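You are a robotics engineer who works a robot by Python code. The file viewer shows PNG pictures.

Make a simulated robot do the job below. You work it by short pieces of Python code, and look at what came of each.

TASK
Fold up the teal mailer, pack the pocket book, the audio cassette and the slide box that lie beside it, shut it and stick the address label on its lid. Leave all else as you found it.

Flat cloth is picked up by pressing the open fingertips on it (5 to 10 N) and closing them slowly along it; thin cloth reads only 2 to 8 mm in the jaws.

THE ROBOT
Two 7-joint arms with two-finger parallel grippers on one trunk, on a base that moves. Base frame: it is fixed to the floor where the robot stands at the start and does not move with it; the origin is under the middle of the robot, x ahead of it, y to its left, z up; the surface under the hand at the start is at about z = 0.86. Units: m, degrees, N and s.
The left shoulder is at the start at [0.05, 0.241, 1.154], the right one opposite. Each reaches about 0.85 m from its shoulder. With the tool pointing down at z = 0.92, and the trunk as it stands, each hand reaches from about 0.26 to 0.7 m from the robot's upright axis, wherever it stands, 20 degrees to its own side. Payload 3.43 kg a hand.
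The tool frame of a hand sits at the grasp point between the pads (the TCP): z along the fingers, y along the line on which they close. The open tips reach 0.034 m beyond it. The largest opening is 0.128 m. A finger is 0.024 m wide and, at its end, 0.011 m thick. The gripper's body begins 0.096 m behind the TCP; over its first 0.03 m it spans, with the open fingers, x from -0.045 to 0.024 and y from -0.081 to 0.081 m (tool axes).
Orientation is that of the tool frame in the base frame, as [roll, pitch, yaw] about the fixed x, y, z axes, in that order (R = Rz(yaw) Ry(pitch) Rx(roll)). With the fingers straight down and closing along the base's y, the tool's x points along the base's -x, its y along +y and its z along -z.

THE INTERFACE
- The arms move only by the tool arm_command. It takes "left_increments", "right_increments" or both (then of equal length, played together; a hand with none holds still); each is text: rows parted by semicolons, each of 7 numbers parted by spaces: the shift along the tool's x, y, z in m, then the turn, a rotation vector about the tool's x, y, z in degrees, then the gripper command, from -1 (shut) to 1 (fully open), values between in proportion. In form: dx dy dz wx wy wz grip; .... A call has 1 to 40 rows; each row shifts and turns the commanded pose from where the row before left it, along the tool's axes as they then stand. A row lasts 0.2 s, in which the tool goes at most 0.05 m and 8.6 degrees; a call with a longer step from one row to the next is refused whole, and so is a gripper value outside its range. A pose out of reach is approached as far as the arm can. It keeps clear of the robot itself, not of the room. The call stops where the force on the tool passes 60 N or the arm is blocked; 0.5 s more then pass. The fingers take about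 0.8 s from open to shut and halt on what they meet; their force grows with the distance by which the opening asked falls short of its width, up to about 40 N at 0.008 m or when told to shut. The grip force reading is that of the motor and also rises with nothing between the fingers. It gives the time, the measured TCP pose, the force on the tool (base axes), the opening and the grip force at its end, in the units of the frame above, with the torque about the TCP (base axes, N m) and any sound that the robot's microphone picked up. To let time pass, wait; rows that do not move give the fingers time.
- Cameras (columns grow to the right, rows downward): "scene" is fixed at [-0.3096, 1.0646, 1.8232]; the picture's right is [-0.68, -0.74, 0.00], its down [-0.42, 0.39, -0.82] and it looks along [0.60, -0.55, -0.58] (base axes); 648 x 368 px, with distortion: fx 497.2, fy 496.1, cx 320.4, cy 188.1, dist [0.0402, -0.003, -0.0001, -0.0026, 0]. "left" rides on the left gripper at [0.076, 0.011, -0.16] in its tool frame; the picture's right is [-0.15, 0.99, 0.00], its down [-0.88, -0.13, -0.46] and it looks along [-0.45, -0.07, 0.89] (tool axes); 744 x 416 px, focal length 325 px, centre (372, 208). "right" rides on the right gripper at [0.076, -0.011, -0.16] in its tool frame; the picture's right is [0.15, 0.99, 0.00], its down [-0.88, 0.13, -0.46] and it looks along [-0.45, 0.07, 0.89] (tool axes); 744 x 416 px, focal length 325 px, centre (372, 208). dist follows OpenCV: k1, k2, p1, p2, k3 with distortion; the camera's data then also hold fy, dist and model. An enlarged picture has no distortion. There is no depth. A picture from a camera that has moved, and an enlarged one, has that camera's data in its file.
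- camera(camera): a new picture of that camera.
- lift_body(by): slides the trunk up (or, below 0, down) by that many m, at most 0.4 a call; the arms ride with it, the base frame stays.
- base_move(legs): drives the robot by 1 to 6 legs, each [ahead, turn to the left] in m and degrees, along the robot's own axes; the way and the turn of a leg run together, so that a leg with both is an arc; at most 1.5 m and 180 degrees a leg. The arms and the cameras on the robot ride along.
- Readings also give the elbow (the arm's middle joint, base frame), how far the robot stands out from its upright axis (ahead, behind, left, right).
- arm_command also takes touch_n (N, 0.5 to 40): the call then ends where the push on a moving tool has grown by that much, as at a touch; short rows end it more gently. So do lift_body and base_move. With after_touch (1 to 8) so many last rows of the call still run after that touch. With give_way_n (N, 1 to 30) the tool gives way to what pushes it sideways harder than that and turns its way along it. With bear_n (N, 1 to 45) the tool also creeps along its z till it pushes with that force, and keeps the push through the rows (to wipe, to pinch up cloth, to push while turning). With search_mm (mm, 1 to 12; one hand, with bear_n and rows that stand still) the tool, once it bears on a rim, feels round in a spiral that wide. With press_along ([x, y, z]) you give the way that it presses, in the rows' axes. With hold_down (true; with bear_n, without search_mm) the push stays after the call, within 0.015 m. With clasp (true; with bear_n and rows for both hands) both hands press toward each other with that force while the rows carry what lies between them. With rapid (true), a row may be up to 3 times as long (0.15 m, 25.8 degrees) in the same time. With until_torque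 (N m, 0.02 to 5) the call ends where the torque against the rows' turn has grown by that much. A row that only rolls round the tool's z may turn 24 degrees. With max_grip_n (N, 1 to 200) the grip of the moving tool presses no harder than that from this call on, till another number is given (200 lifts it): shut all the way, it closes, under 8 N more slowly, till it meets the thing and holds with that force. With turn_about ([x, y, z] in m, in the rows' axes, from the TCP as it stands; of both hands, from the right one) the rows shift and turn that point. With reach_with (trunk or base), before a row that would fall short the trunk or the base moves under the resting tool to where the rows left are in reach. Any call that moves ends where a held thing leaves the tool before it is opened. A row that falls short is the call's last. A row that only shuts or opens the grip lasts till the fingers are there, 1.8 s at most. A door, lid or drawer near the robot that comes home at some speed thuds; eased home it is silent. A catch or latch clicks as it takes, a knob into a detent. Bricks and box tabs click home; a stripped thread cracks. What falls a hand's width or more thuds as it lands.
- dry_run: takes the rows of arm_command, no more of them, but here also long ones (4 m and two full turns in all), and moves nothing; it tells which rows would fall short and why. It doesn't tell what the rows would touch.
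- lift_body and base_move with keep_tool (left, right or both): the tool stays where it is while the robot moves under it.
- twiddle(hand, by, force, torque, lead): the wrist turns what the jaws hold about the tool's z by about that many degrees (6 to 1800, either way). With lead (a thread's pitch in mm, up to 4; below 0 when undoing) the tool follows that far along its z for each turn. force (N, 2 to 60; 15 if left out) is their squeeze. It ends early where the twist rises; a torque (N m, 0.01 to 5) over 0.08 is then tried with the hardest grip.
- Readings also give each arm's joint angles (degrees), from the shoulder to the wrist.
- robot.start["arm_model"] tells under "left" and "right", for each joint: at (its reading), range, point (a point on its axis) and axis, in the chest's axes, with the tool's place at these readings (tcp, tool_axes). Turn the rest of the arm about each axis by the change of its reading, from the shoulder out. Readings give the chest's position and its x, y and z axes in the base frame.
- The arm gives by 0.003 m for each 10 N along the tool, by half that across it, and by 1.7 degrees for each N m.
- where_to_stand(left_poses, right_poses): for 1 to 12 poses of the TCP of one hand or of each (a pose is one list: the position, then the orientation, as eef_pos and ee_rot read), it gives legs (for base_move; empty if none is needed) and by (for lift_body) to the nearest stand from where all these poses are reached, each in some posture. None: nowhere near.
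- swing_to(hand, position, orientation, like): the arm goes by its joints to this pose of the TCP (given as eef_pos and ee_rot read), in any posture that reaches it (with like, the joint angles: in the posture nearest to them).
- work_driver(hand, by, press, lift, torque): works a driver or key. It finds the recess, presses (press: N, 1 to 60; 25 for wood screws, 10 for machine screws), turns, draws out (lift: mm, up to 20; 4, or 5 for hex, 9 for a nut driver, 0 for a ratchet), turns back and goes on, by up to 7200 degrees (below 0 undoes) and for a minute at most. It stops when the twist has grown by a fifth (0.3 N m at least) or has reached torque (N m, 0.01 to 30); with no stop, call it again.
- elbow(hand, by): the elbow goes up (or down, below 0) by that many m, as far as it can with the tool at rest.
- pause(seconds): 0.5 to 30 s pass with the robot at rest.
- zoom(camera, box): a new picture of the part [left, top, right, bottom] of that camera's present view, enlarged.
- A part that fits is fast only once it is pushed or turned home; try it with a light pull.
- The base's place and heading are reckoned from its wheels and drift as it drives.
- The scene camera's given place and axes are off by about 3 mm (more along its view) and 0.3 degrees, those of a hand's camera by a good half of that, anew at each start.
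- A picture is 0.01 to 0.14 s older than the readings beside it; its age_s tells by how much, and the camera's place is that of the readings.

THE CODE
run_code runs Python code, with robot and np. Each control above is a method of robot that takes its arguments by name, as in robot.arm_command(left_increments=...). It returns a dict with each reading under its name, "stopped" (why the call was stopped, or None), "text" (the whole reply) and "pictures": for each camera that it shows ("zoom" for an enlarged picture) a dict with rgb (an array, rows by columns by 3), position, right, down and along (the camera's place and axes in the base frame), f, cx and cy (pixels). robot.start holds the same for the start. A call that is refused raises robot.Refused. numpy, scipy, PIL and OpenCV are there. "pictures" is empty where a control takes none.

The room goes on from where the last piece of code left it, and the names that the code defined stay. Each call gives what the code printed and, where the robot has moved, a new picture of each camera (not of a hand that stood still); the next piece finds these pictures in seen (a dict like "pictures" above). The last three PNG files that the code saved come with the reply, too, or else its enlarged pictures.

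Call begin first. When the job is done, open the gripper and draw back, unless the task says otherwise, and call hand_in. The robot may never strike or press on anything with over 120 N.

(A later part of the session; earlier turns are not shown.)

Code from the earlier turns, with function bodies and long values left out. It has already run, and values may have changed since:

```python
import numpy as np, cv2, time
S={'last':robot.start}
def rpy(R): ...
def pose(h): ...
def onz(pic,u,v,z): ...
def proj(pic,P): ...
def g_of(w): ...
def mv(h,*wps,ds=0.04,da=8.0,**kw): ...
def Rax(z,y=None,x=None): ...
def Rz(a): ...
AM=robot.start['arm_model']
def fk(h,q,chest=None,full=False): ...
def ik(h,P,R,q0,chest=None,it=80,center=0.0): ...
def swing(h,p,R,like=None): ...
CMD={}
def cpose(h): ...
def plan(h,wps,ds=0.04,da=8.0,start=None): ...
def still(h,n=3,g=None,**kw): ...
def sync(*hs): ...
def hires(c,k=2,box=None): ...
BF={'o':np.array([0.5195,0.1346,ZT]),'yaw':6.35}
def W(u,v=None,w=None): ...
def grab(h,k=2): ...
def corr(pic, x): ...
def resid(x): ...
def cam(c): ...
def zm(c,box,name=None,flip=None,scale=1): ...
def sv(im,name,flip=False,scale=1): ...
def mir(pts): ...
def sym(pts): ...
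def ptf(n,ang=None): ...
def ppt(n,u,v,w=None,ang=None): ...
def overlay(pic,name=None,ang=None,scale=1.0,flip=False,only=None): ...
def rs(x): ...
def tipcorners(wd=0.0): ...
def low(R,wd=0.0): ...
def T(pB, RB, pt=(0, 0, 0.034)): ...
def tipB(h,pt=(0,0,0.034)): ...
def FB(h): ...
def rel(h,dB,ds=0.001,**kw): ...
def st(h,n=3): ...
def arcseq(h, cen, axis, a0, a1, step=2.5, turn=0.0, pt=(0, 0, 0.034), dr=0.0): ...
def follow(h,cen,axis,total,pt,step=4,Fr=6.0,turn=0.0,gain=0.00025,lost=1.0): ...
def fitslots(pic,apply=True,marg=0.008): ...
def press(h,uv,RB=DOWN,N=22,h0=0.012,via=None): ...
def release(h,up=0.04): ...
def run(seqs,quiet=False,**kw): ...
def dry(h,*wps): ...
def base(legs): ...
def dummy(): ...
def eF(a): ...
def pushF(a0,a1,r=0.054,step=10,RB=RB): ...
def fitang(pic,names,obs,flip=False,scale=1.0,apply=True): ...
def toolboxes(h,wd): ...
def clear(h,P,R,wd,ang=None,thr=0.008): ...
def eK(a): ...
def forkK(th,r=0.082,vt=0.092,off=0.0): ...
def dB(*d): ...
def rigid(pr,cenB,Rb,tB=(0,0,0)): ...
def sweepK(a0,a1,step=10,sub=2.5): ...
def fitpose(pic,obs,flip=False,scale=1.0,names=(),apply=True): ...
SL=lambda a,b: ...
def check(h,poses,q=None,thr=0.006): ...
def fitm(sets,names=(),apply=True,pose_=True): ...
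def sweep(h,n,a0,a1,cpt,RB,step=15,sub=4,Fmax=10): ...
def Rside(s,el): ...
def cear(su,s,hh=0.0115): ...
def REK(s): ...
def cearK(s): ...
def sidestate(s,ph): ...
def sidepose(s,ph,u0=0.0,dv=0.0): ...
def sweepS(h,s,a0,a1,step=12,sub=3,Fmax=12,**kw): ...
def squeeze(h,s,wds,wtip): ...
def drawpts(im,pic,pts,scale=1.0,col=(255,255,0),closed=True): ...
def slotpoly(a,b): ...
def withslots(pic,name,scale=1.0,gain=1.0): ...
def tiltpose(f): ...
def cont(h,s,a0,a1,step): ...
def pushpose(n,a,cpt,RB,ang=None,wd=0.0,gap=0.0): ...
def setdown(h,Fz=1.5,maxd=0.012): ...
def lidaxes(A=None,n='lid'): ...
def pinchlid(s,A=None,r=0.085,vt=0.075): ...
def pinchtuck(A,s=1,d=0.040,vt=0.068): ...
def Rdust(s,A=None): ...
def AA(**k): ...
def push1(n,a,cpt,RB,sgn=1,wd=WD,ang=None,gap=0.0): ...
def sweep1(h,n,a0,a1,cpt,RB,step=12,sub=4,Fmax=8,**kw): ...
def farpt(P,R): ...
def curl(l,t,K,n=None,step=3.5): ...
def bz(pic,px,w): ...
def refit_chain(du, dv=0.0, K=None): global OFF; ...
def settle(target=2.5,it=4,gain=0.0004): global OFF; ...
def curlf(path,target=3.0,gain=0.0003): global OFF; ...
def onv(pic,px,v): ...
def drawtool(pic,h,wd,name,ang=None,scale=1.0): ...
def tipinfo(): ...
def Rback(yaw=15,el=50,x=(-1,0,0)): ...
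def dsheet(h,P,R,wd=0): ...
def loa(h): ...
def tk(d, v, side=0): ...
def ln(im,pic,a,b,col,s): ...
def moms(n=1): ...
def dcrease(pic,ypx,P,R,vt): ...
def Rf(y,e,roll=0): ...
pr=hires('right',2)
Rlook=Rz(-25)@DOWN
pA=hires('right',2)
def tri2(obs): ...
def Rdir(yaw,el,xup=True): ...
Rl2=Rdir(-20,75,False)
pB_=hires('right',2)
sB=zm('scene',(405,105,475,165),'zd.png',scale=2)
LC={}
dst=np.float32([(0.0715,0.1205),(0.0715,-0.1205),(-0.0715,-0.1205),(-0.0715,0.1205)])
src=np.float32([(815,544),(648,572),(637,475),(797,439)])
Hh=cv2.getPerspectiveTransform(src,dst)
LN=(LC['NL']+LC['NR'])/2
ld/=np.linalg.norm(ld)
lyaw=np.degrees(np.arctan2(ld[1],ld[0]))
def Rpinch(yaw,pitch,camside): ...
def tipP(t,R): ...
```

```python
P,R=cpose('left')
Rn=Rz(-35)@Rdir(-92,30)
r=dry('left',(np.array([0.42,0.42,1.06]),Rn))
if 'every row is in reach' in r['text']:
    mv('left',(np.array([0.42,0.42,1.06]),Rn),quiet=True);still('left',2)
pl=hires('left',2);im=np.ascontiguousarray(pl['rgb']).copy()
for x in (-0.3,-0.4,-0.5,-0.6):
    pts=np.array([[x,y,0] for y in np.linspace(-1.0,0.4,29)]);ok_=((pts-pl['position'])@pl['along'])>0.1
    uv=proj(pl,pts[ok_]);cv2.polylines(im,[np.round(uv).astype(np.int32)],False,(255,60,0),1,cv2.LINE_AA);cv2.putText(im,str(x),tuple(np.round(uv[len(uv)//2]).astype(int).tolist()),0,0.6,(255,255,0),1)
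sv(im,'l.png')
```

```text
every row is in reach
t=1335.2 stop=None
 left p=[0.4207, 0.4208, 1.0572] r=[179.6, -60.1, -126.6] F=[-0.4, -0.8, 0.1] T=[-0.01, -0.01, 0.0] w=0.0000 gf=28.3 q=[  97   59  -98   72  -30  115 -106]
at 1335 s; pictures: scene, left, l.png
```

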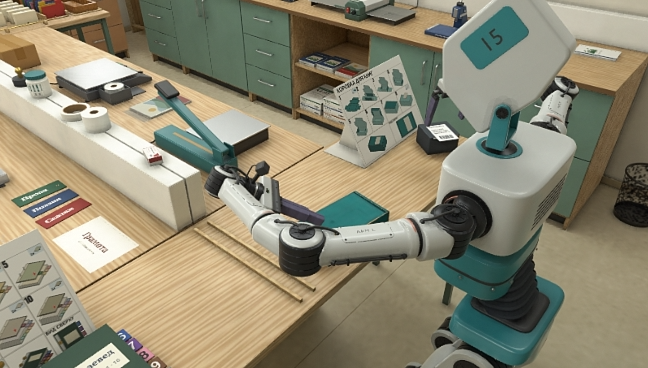

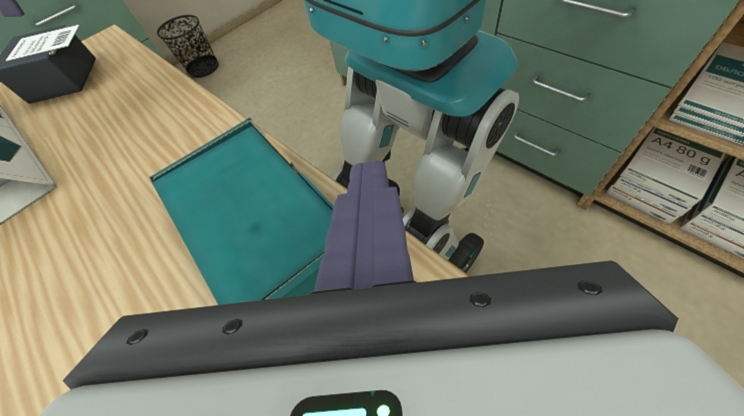

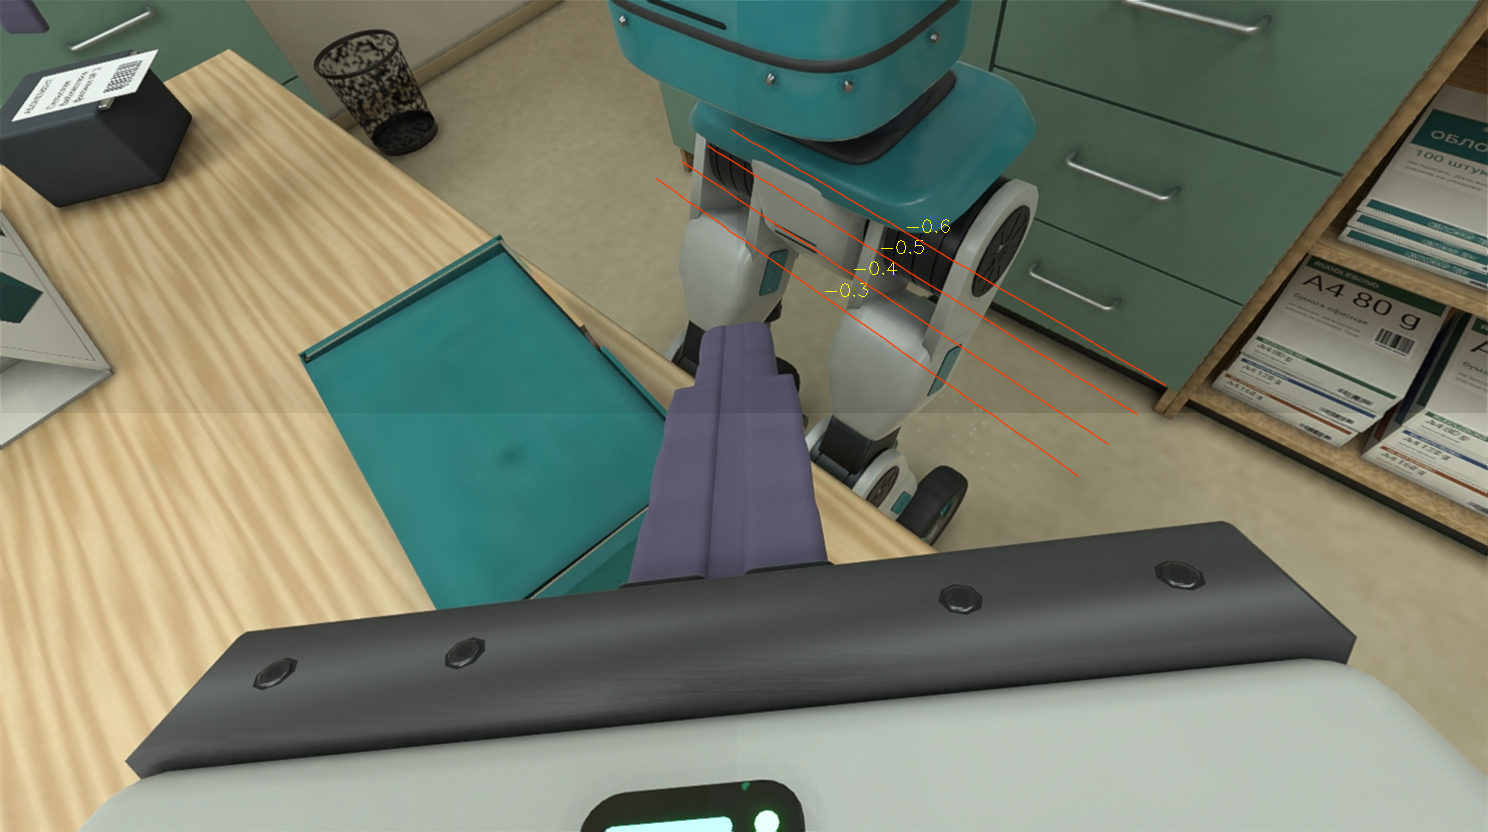

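```python
def chest_at(x,y,hd,z=1.152): return (np.array([x,y,z]),Rz(hd))
rng=np.random.default_rng(0)
def best_ik(h,P,R,ch,n=12):
    rg=np.array(AM[h]['range']);best=None
    for i in range(n):
        q0=np.array([70,40,-80,100,0,0,0.])+rng.uniform(-1,1,7)*[40,30,40,20,100,80,150]
        q,e1,e2=ik(h,P,R,q0,ch,it=60,center=0.1);q,e1,e2=ik(h,P,R,q,ch,it=30)
        if e1<0.001 and e2<0.5:
            m=np.minimum(q-rg[:,0],rg[:,1]-q).min()
            if best is None or m>best[0]: best=(m,q)
    return best
for st_ in ((-0.10,0.069,5.9),(-0.097,0.22,-9),(-0.115,0.22,5.9),(-0.125,0.32,0)):
    ch=chest_at(*st_);print('stand',st_)
    for cs_ in (1,-1):
        for nm,t,yw,pt in (('pick',LN+0.016*ld,lyaw,14),('place',W(-0.041,-0.02,0.085),BF['yaw'],18)):
            R=Rpinch(yw,pt,cs_);b=best_ik('right',tipP(t,R),R,ch,6)
            if b:
                pts=fk('right',b[1],ch,True)[2];loc=(pts-ch[0])@ch[1]
                print('  ',cs_,nm,round(b[0]),b[1].round(0),'elbow',loc[3].round(2),'wrist',loc[5].round(2))
            else: print('  ',cs_,nm,None)
```

```text
stand (-0.1, 0.069, 5.9)
   1 pick 9 [  69.   70.  -95.  113.   -7.  -76. -163.] elbow [ 0.16 -0.53 -0.05] wrist [ 0.37 -0.34 -0.15]
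   1 place 3 [  95.  -20. -117.   88.   34. -100. -145.] elbow [ 0.34 -0.12  0.02] wrist [ 0.29  0.14 -0.12]
   -1 pick 31 [ 55.  70. -79. 113.  -8. -76.  12.] elbow [ 0.15 -0.53 -0.07] wrist [ 0.37 -0.34 -0.15]
   -1 place 10 [  55.  -12.  -83.   88.  -20. -105.   -7.] elbow [ 0.3  -0.16 -0.17] wrist [ 0.29  0.14 -0.12]
stand (-0.097, 0.22, -9)
   1 pick 44 [ 24.  21.   4.  88.  -4. -41. 111.] elbow [ 0.19 -0.35 -0.26] wrist [ 0.47 -0.38 -0.15]
   1 place 14 [ 100.   -9. -120.  108.   24.  -94. -143.] elbow [ 0.35 -0.18  0.04] wrist [ 0.26  0.06 -0.12]
   -1 pick 56 [ 58.  60. -73.  88.  -7. -46.   2.] elbow [ 0.2  -0.5  -0.09] wrist [ 0.47 -0.38 -0.15]
   -1 place 21 [ 36.  -2. -71. 108. -32. -90. -29.] elbow [ 0.24 -0.21 -0.25] wrist [ 0.26  0.06 -0.12]
stand (-0.115, 0.22, 5.9)
   1 pick 47 [ 10.  26.  24.  97.   1. -43. 108.] elbow [ 0.12 -0.39 -0.27] wrist [ 0.37 -0.49 -0.15]
   1 place 18 [ 13.  -5. -46. 117. 131.  79. -47.] elbow [ 0.13 -0.2  -0.3 ] wrist [ 0.29 -0.01 -0.12]
   -1 pick 47 [ 54.  82. -78.  97.  -9. -48.  18.] elbow [ 0.1  -0.55 -0.03] wrist [ 0.37 -0.49 -0.15]
   -1 place 25 [ 21.   2. -53. 117. -43. -88. -39.] elbow [ 0.17 -0.24 -0.28] wrist [ 0.29 -0.01 -0.12]
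stand (-0.125, 0.32, 0)
   1 pick 19 [  81.   73. -107.   74.  -13.  -29. -153.] elbow [ 0.16 -0.53 -0.02] wrist [ 0.43 -0.55 -0.15]
   1 place 19 [  5.  -4. -32. 125. -36. -67. 117.] elbow [ 0.09 -0.21 -0.31] wrist [ 0.3  -0.08 -0.12]
   -1 pick 70 [ 54.  72. -70.  74.  -8. -28.  10.] elbow [ 0.14 -0.53 -0.06] wrist [ 0.43 -0.55 -0.15]
   -1 place 19 [ 39.  26. -66. 125. -21. -90. -22.] elbow [ 0.24 -0.36 -0.22] wrist [ 0.3  -0.08 -0.12]
at 1335 s; pictures: none, as the robot has not moved
```

```python
run({'right':plan('right',[(np.array([0.47,-0.24,1.08]),Rlook)],0.03,6),'left':plan('left',[(np.array([0.43,0.36,1.08]),Rdir(-75,50))],0.03,6)},quiet=True)
print(S['last']['stands out'])
r=base([[0,-25],[-0.13,0],[0,50],[0.11,0]])
print([l for l in r['text'].split('\n') if 'heard' in l or 'bump' in l or 'stands' in l])
```

```text
[0.444, 0.28, 0.605, 0.598]
None [0.0386, 0.1836, 31.3]
left sync diff mm [-0.4 -0.3 -0.5] deg [0. 0. 0.]
right sync diff mm [0.3 0.1 0.2] deg [0. 0. 0.]
['stands out: [0.445, 0.28, 0.605, 0.598]']
at 1345 s; pictures: scene, right, left
```

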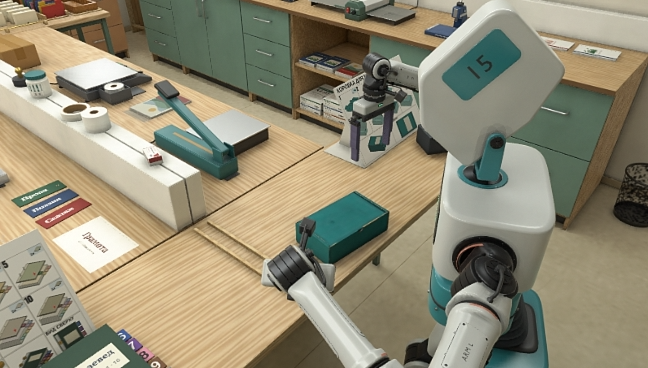

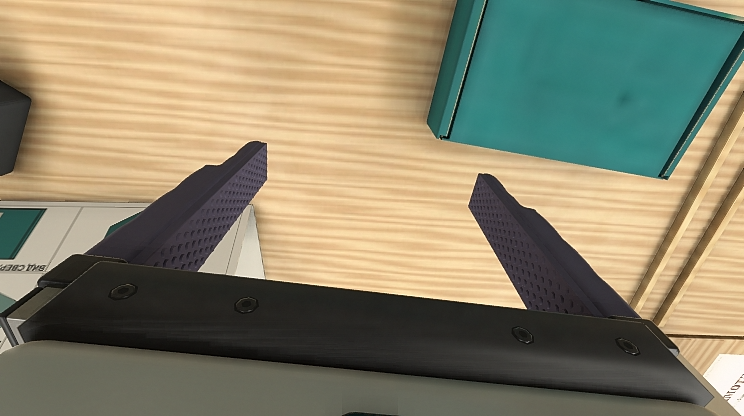

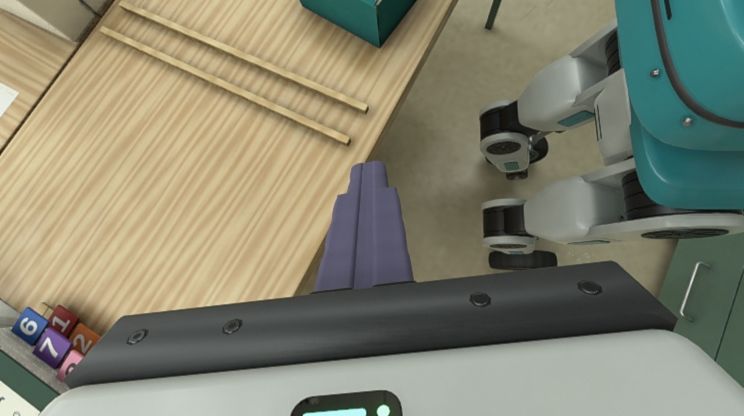

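```python
r=base([[0,-50],[-0.115,0],[0,24.5],[-0.04,0]])
print([l for l in r['text'].split('\n') if 'heard' in l or 'bump' in l or 'stands' in l])
print(pose('right')[0],pose('left')[0],S['last']['right_joint angles'],S['last']['left_joint angles'])
```

```text
None [-0.1103, 0.2183, 6.1]
left sync diff mm [ 0.3  0.  -0.3] deg [-0.02    0.0741 -0.0641]
right sync diff mm [ 0.4  0.1 -0.5] deg [0. 0. 0.]
['stands out: [0.443, 0.28, 0.605, 0.598]']
[ 0.2953 -0.1065  1.08  ] [0.2506 0.4916 1.0774] [105.7, 73.8, -77.5, 112.3, -74.5, 113.4, -106.7] [110.0, 80.1, -92.6, 115.8, -51.7, 74.7, -44.8]
at 1351 s; pictures: scene, right, left
```

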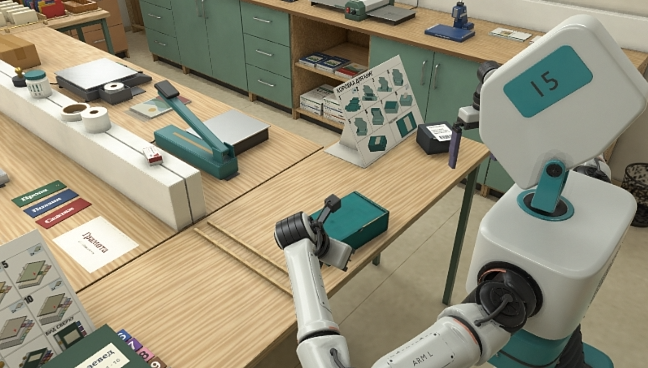

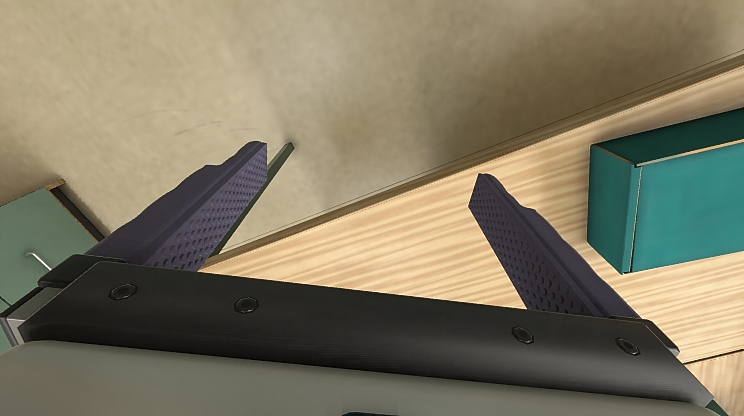

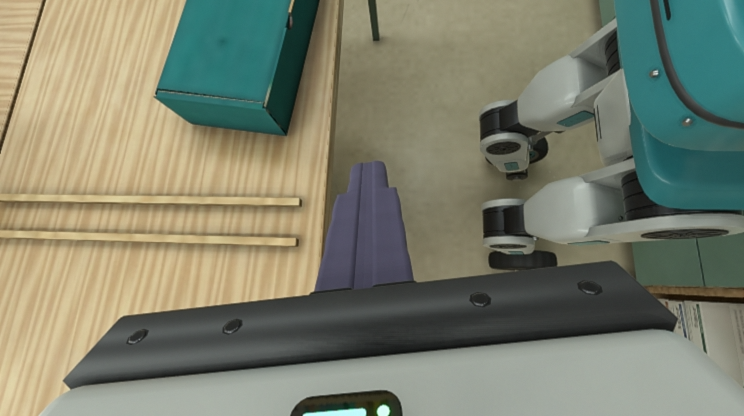

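```python
Rb1=Rdir(25,72,False);wb=(np.array([0.47,0.20,1.03]),Rb1)
Rl3=Rdir(-28,62,False);wl3=(np.array([0.52,-0.31,1.02]),Rl3)
r=dry('right',(np.array([0.40,0.05,1.07]),Rdir(5,80,False)),wb,(np.array([0.44,-0.05,1.06]),Rdir(-5,70,False)),wl3)
if 'every row is in reach' in r['text']:
    mv('right',(np.array([0.40,0.05,1.07]),Rdir(5,80,False)),wb,quiet=True);still('right',3)
    pBox=hires('right',2);overlay(pBox,'ov_r.png',only=['lid','SL','SR','F','K']);sv(pBox['rgb'],'rb.png')
    mv('right',(np.array([0.44,-0.05,1.06]),Rdir(-5,70,False)),wl3,quiet=True);still('right',3)
    pC=hires('right',2);im=np.ascontiguousarray(pC['rgb']).copy()
    cv2.polylines(im,[np.round(proj(pC,np.array([LC[k] for k in ('NL','NR','FR','FL')]))).astype(np.int32)],True,(255,60,0),1,cv2.LINE_AA);sv(im,'r.png')
```

```text
every row is in reach
t=1354.0 stop=None
 right p=[0.4692, 0.1996, 1.0266] r=[180.0, 17.6, -155.3] F=[0.1, 0.1, 0.1] T=[0.01, 0.03, 0.01] w=0.1277 gf=0.0 q=[  96   23  -82   83  -98   88 -139] 
t=1358.1 stop=None
 right p=[0.5172, -0.3112, 1.0198] r=[179.9, 27.8, 152.0] F=[-0.2, -0.7, -0.1] T=[0.01, -0.02, 0.01] w=0.1277 gf=0.1 q=[  92   69  -80   72 -110   80 -143]
at 1358 s; pictures: scene, right, ov_r.png, rb.png, r.png
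```

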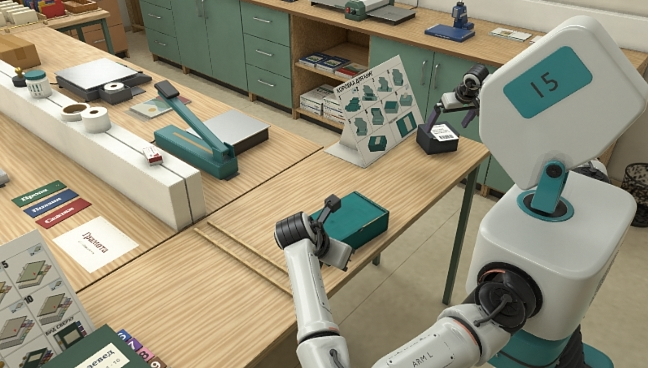

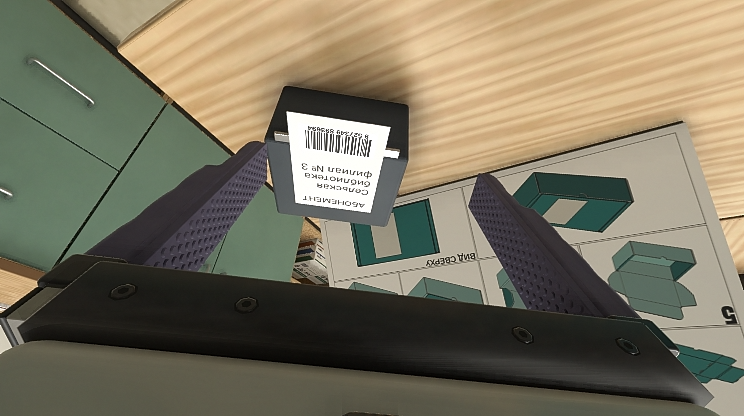

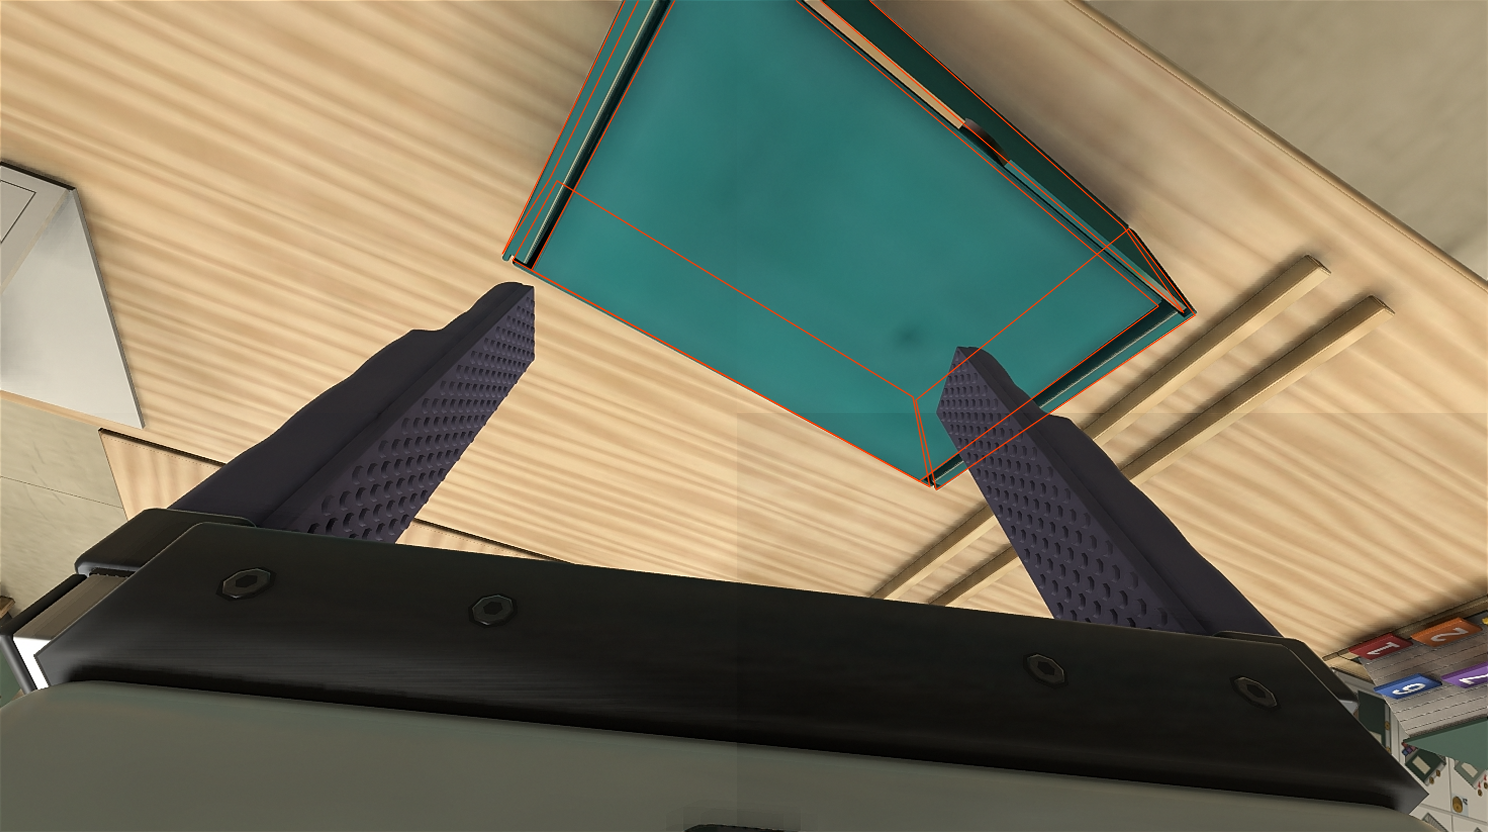

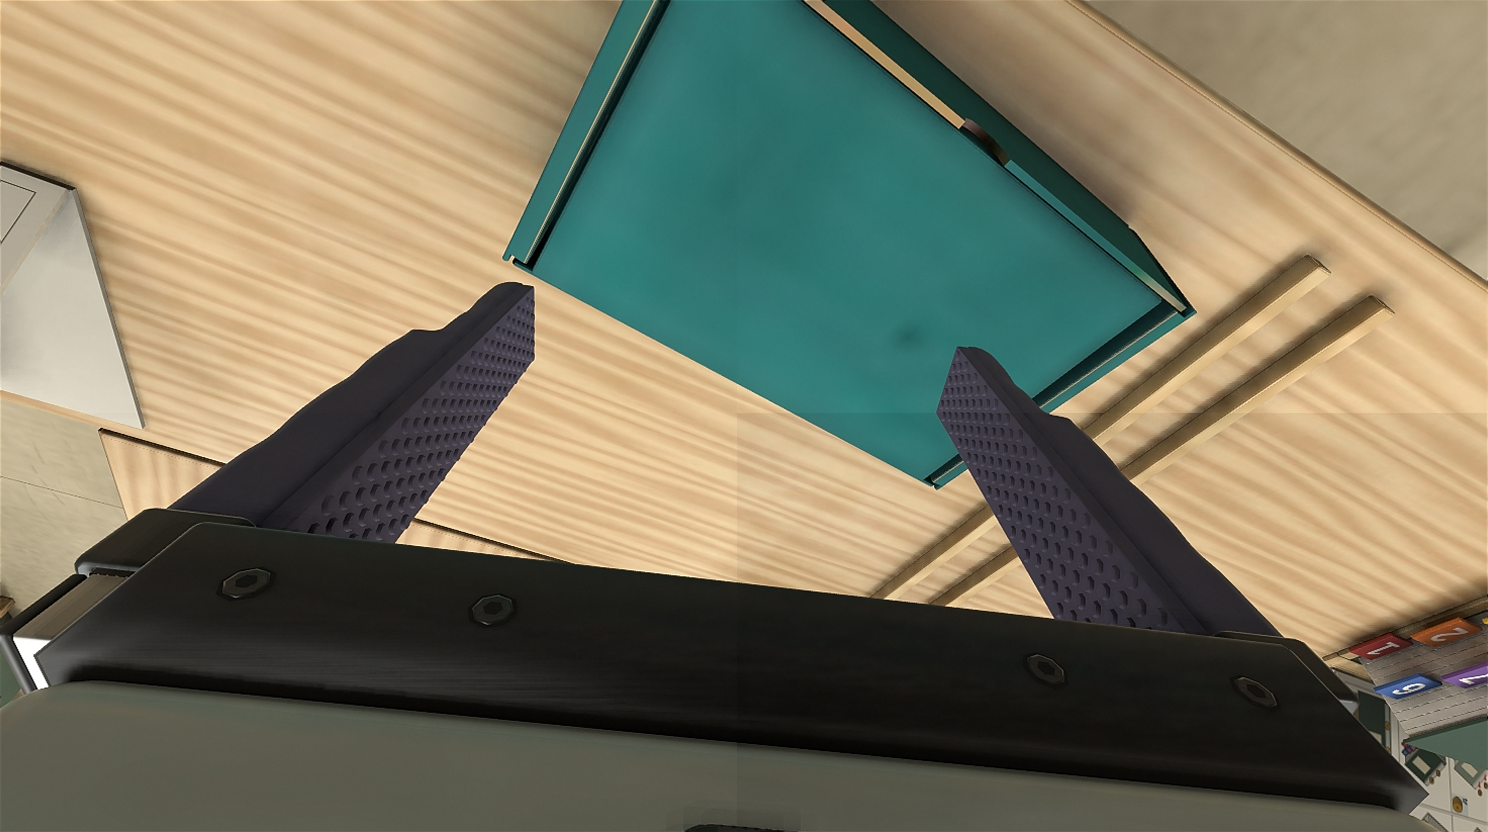

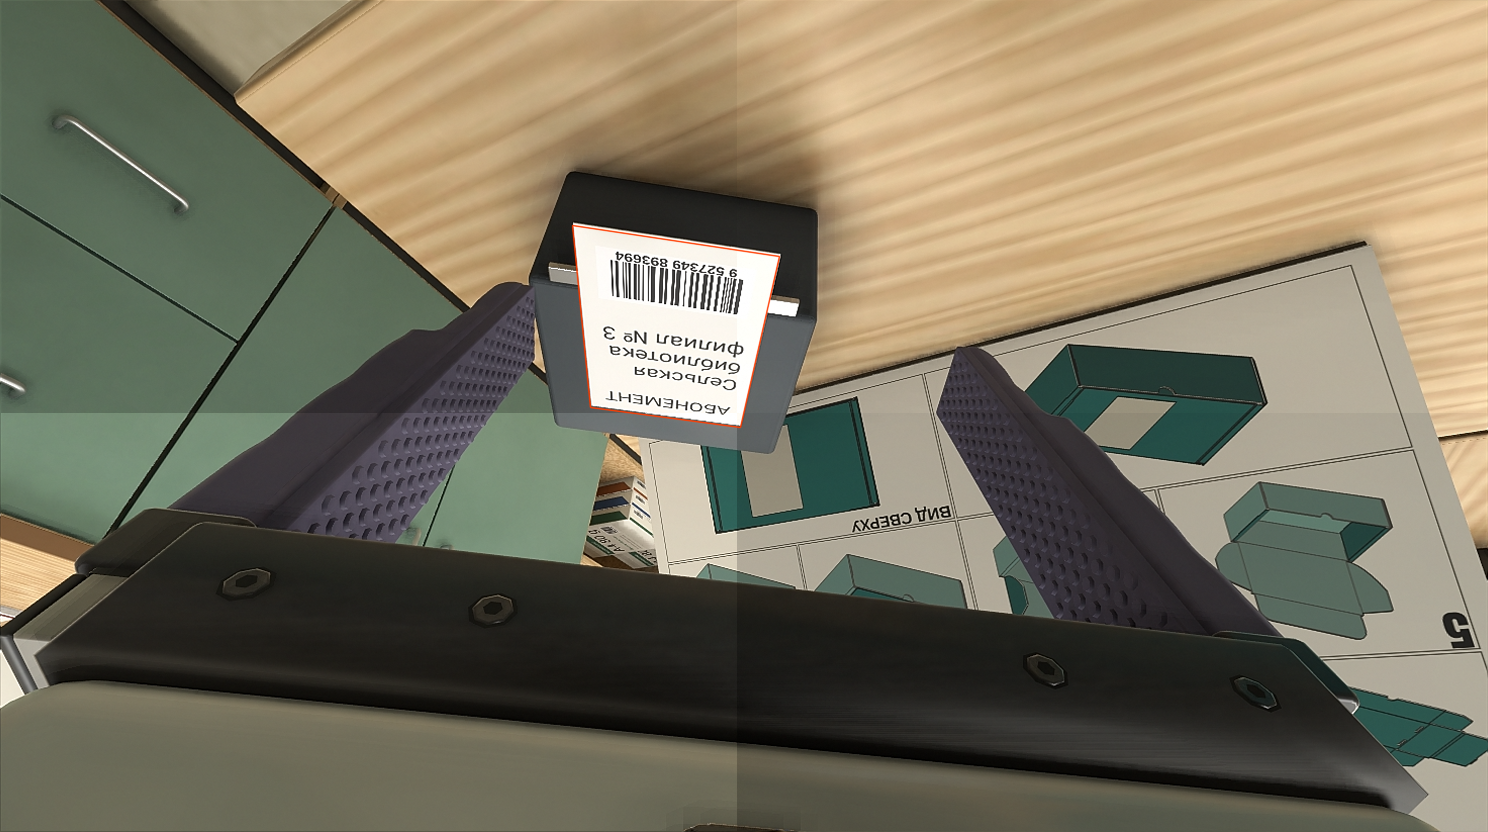

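```python
mv('right',(np.array([0.38,-0.23,1.10]),Rl3,g_of(0.035)),quiet=True)
Rk=Rpinch(lyaw,14,-1)
r=swing('right',np.array([0.39,-0.26,1.08]),Rk,like=[54,82,-78,110,-9,-55,18]);CMD['right']=None;sync('right')
def lowest(h,P,R,wd):
    return {k:round(float((np.array([[x,y,z] for x in (lo[0],hi[0]) for y in (lo[1],hi[1]) for z in (lo[2],hi[2])])@R.T+P)[:,2].min()-0.86),3) for k,(lo,hi) in toolboxes(h,wd).items()}
tg=LN+0.016*ld;tg[2]=0.9355
print(lowest('right',tipP(tg,Rk),Rk,0.03))
r=dry('right',(tipP(tg-0.07*ld+[0,0,0.02],Rk),Rk),(tipP(tg,Rk),Rk),(tipP(tg+0.03*ld+[0,0,0.08],Rpinch(lyaw,30,-1)),Rpinch(lyaw,30,-1)))
```

```text
t=1363.8 stop=None
 right p=[0.3898, -0.2598, 1.0798] r=[-103.9, 0.3, -118.1] F=[-0.4, 0.5, 0.9] T=[-0.03, 0.01, 0.0] w=0.0352 gf=0.1 q=[ 54 106 -64 138   9 -66   8] 
right sync diff mm [0.3 0.1 0.1] deg [-0.0882  0.0471  0.    ]
{'tip+': 0.05, 'tip-': 0.09, 'fin+': 0.056, 'fin-': 0.101, 'body': 0.028, 'wrist': 0.077, 'cam': 0.108}
every row is in reach
at 1364 s; pictures: scene, right
```

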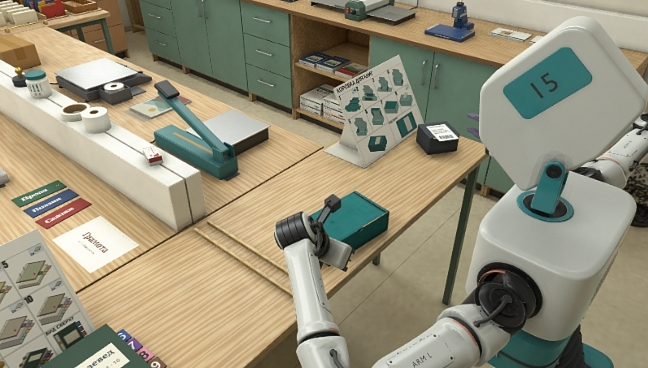

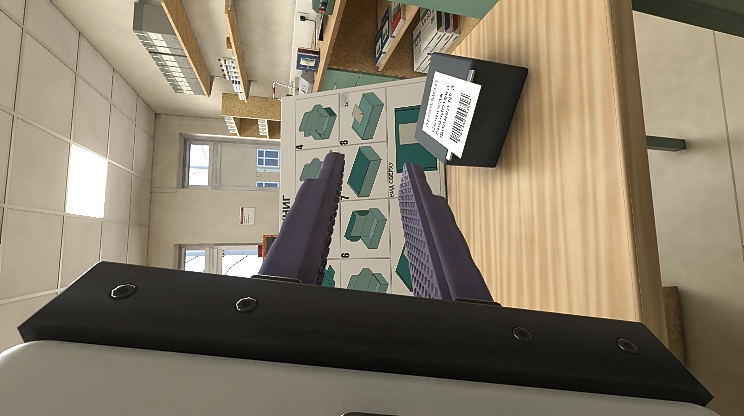

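```python
PK=11;Rk=Rpinch(lyaw,PK,-1)
print(lowest('right',tipP(tg,Rk),Rk,0.024))
mv('right',(tipP(tg-0.07*ld+[0,0,0.03],Rk),Rk,g_of(0.024)),(tipP(tg-0.04*ld+[0,0,0.002],Rk),Rk),ds=0.02,quiet=True);still('right',3)
def rot90(im): return np.ascontiguousarray(np.rot90(im,-1))
def lab_ov(pic,pts,s=1,col=(255,60,0),im=None):
    im=cv2.resize(np.ascontiguousarray(pic['rgb']),None,fx=s,fy=s,interpolation=cv2.INTER_CUBIC) if im is None else im
    cv2.polylines(im,[np.round((proj(pic,np.array(pts))*s-0.5)*16).astype(np.int32)],True,col,1,cv2.LINE_AA,4);return im
z=zm('right',(250,20,500,280));sv(rot90(lab_ov(z,[LC[k] for k in ('NL','NR','FR','FL')],1.5)),'z.png')
zs=zm('scene',(405,105,485,165),'zd.png',scale=1.5)
```

```text
{'tip+': 0.053, 'tip-': 0.087, 'fin+': 0.057, 'fin-': 0.096, 'body': 0.021, 'wrist': 0.066, 'cam': 0.099}
t=1367.5 stop=None
 right p=[0.472, -0.317, 0.9448] r=[-101.2, 0.1, -118.1] F=[-0.1, 0.1, 0.5] T=[-0.01, 0.0, -0.01] w=0.0241 gf=0.0 q=[ 45  87 -76 108 -18 -56  26]
at 1368 s; pictures: scene, right, z.png, zd.png
```

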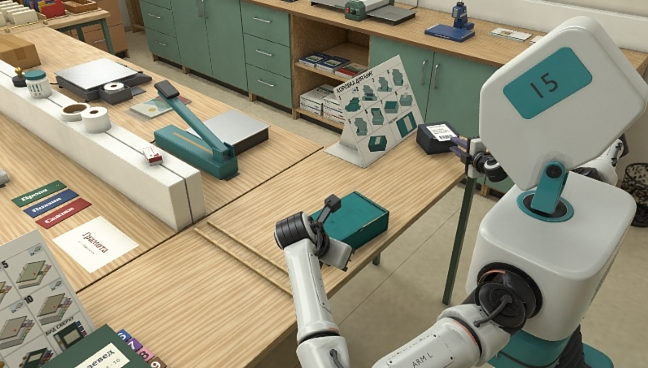

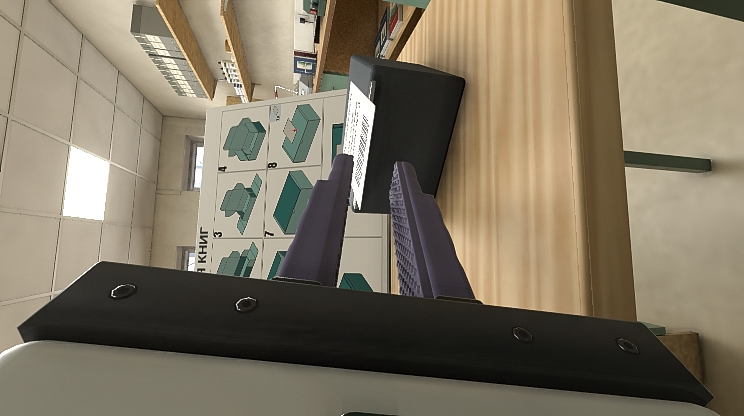

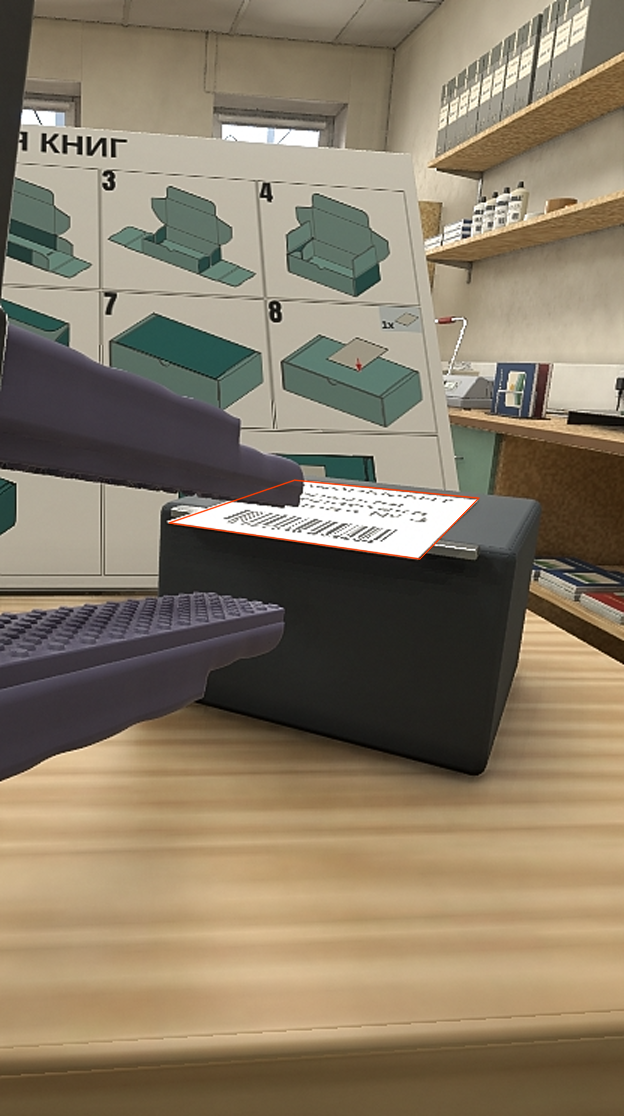

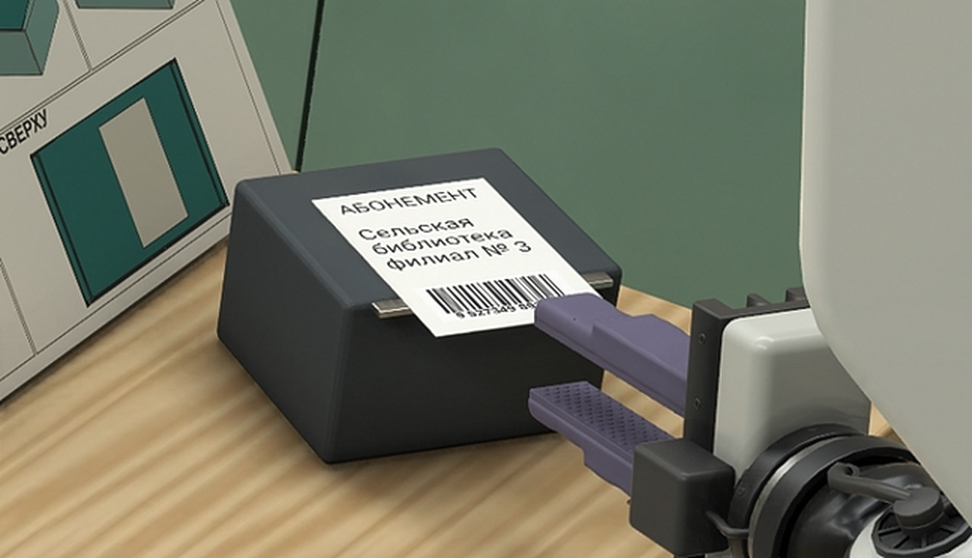

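```python
tg=LN+0.016*ld;tg[2]=0.9365
r=mv('right',(tipP(tg,Rk),Rk),ds=0.006,quiet=True,touch_n=3);still('right',2)
z=zm('right',(280,60,470,260));sv(rot90(lab_ov(z,[LC[k] for k in ('NL','NR','FR','FL')],1.3)),'z0.png')
if not r['stopped']:
    still('right',3,g_of(0.008));still('right',6,-1)
z=zm('right',(280,60,470,260));sv(rot90(cv2.resize(z['rgb'],None,fx=1.3,fy=1.3,interpolation=cv2.INTER_CUBIC)),'z.png')
zs=zm('scene',(405,105,485,165),'zd.png',scale=1.5)
```

```text
t=1370.0 stop=None
 right p=[0.506, -0.3361, 0.943] r=[-101.2, 0.0, -118.0] F=[-0.2, -0.3, -0.2] T=[0.02, -0.03, -0.03] w=0.0241 gf=0.0 q=[ 47  83 -74  98 -16 -51  24] 
t=1371.2 stop=None
 right p=[0.5059, -0.3361, 0.943] r=[-101.2, 0.0, -118.0] F=[0.2, -0.3, -0.8] T=[0.0, 0.03, -0.03] w=0.0085 gf=0.1 q=[ 47  83 -74  98 -16 -51  24] 
t=1373.2 stop=None
 right p=[0.5067, -0.3369, 0.9486] r=[-99.7, -0.1, -118.2] F=[-0.4, -0.4, 4.3] T=[-0.28, -0.57, -0.02] w=0.0001 gf=36.6 q=[ 46  82 -74  98 -18 -51  25]
at 1373 s; pictures: scene, right, z0.png, z.png, zd.png
```

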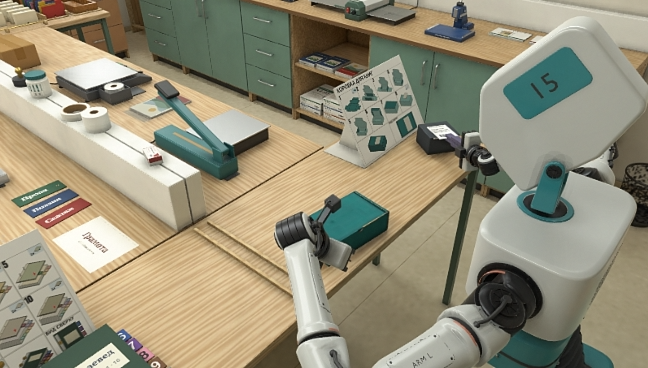

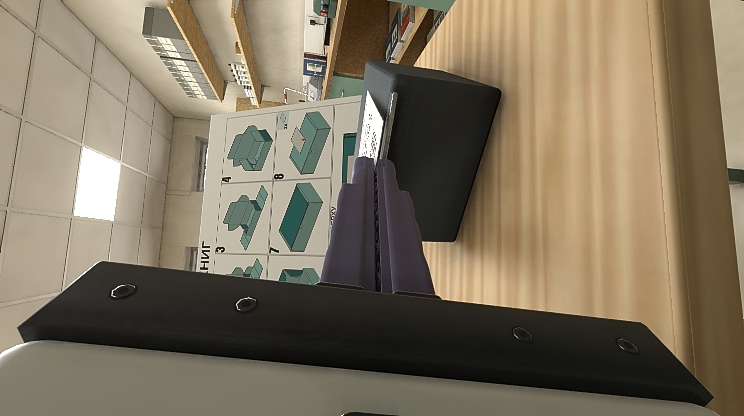

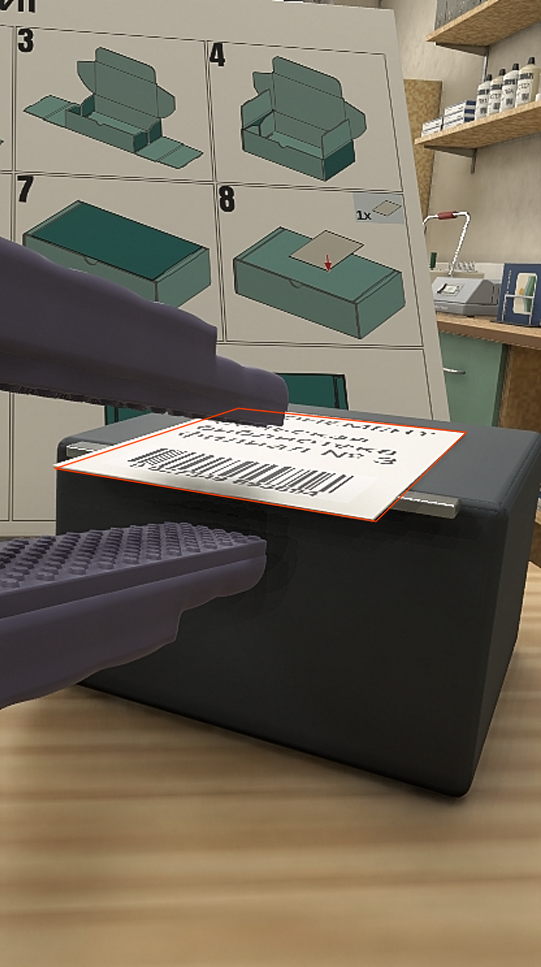

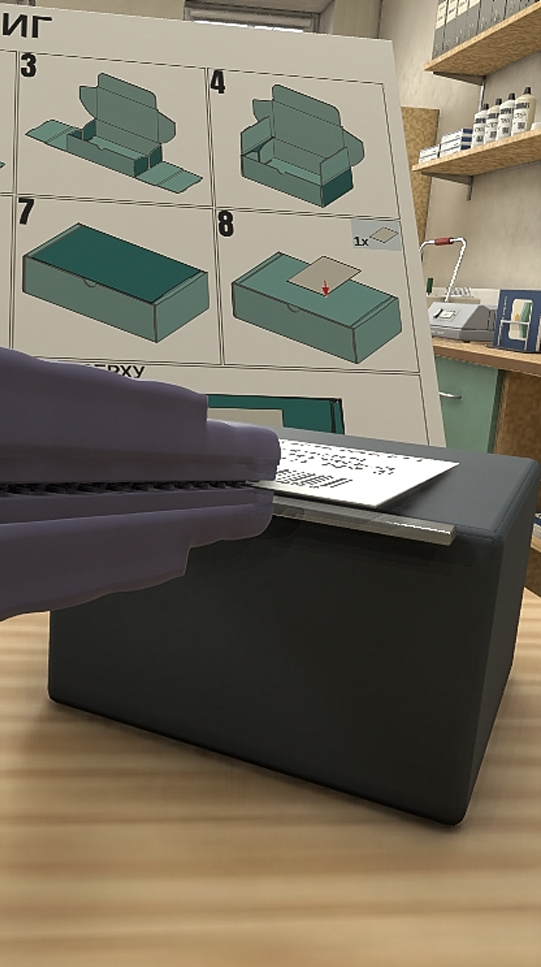

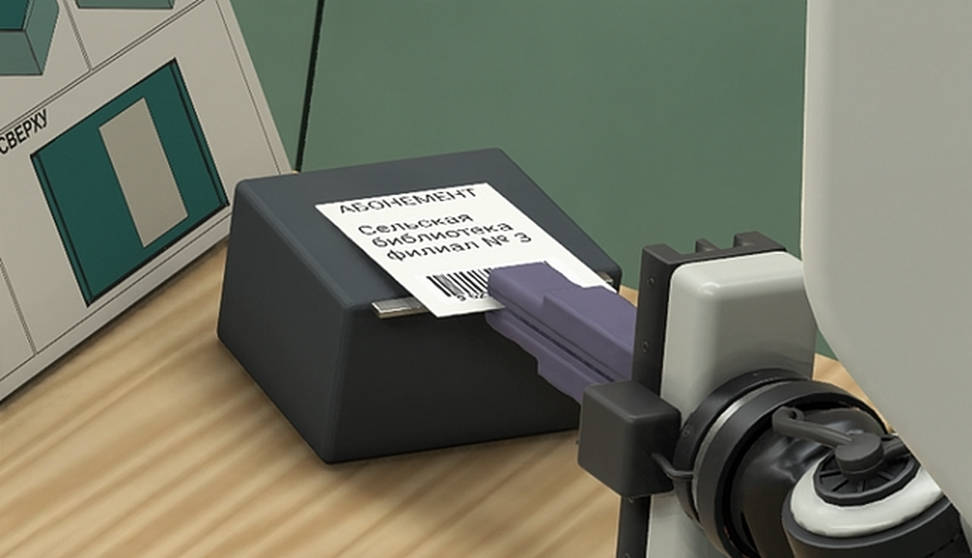

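```python
P,R=cpose('right')
for dz in (0.007,0.014,0.021,0.028,0.04):
    r=run({'right':[(P+[0,0,dz],R,-1)]*4},quiet=True);print(dz,np.round(S['last']['right_force'],1),S['last']['right_torque'],S['last']['right_gripper_width'])
    if r['stopped'] or np.linalg.norm(S['last']['right_force'])>8: break
z=zm('right',(280,40,470,260));sv(rot90(cv2.resize(z['rgb'],None,fx=1.3,fy=1.3,interpolation=cv2.INTER_CUBIC)),'z.png')
zs=zm('scene',(405,100,485,160),'zd.png',scale=1.5)
```

```text
0.007 [-0.1 -0.9  4. ] [-0.26, -0.44, 0.01] 0.0
0.014 [-1.2  0.1  2.5] [-0.06, -0.28, -0.03] 0.0
0.021 [ 0.  -1.1  1.1] [0.0, -0.02, -0.01] 0.0
0.028 [-0.4 -0.3 -0.7] [0.0, -0.03, 0.02] 0.0
0.04 [-0.2  0.9 -0.1] [0.01, 0.02, 0.0] 0.0
at 1378 s; pictures: scene, right, z.png, zd.png
```

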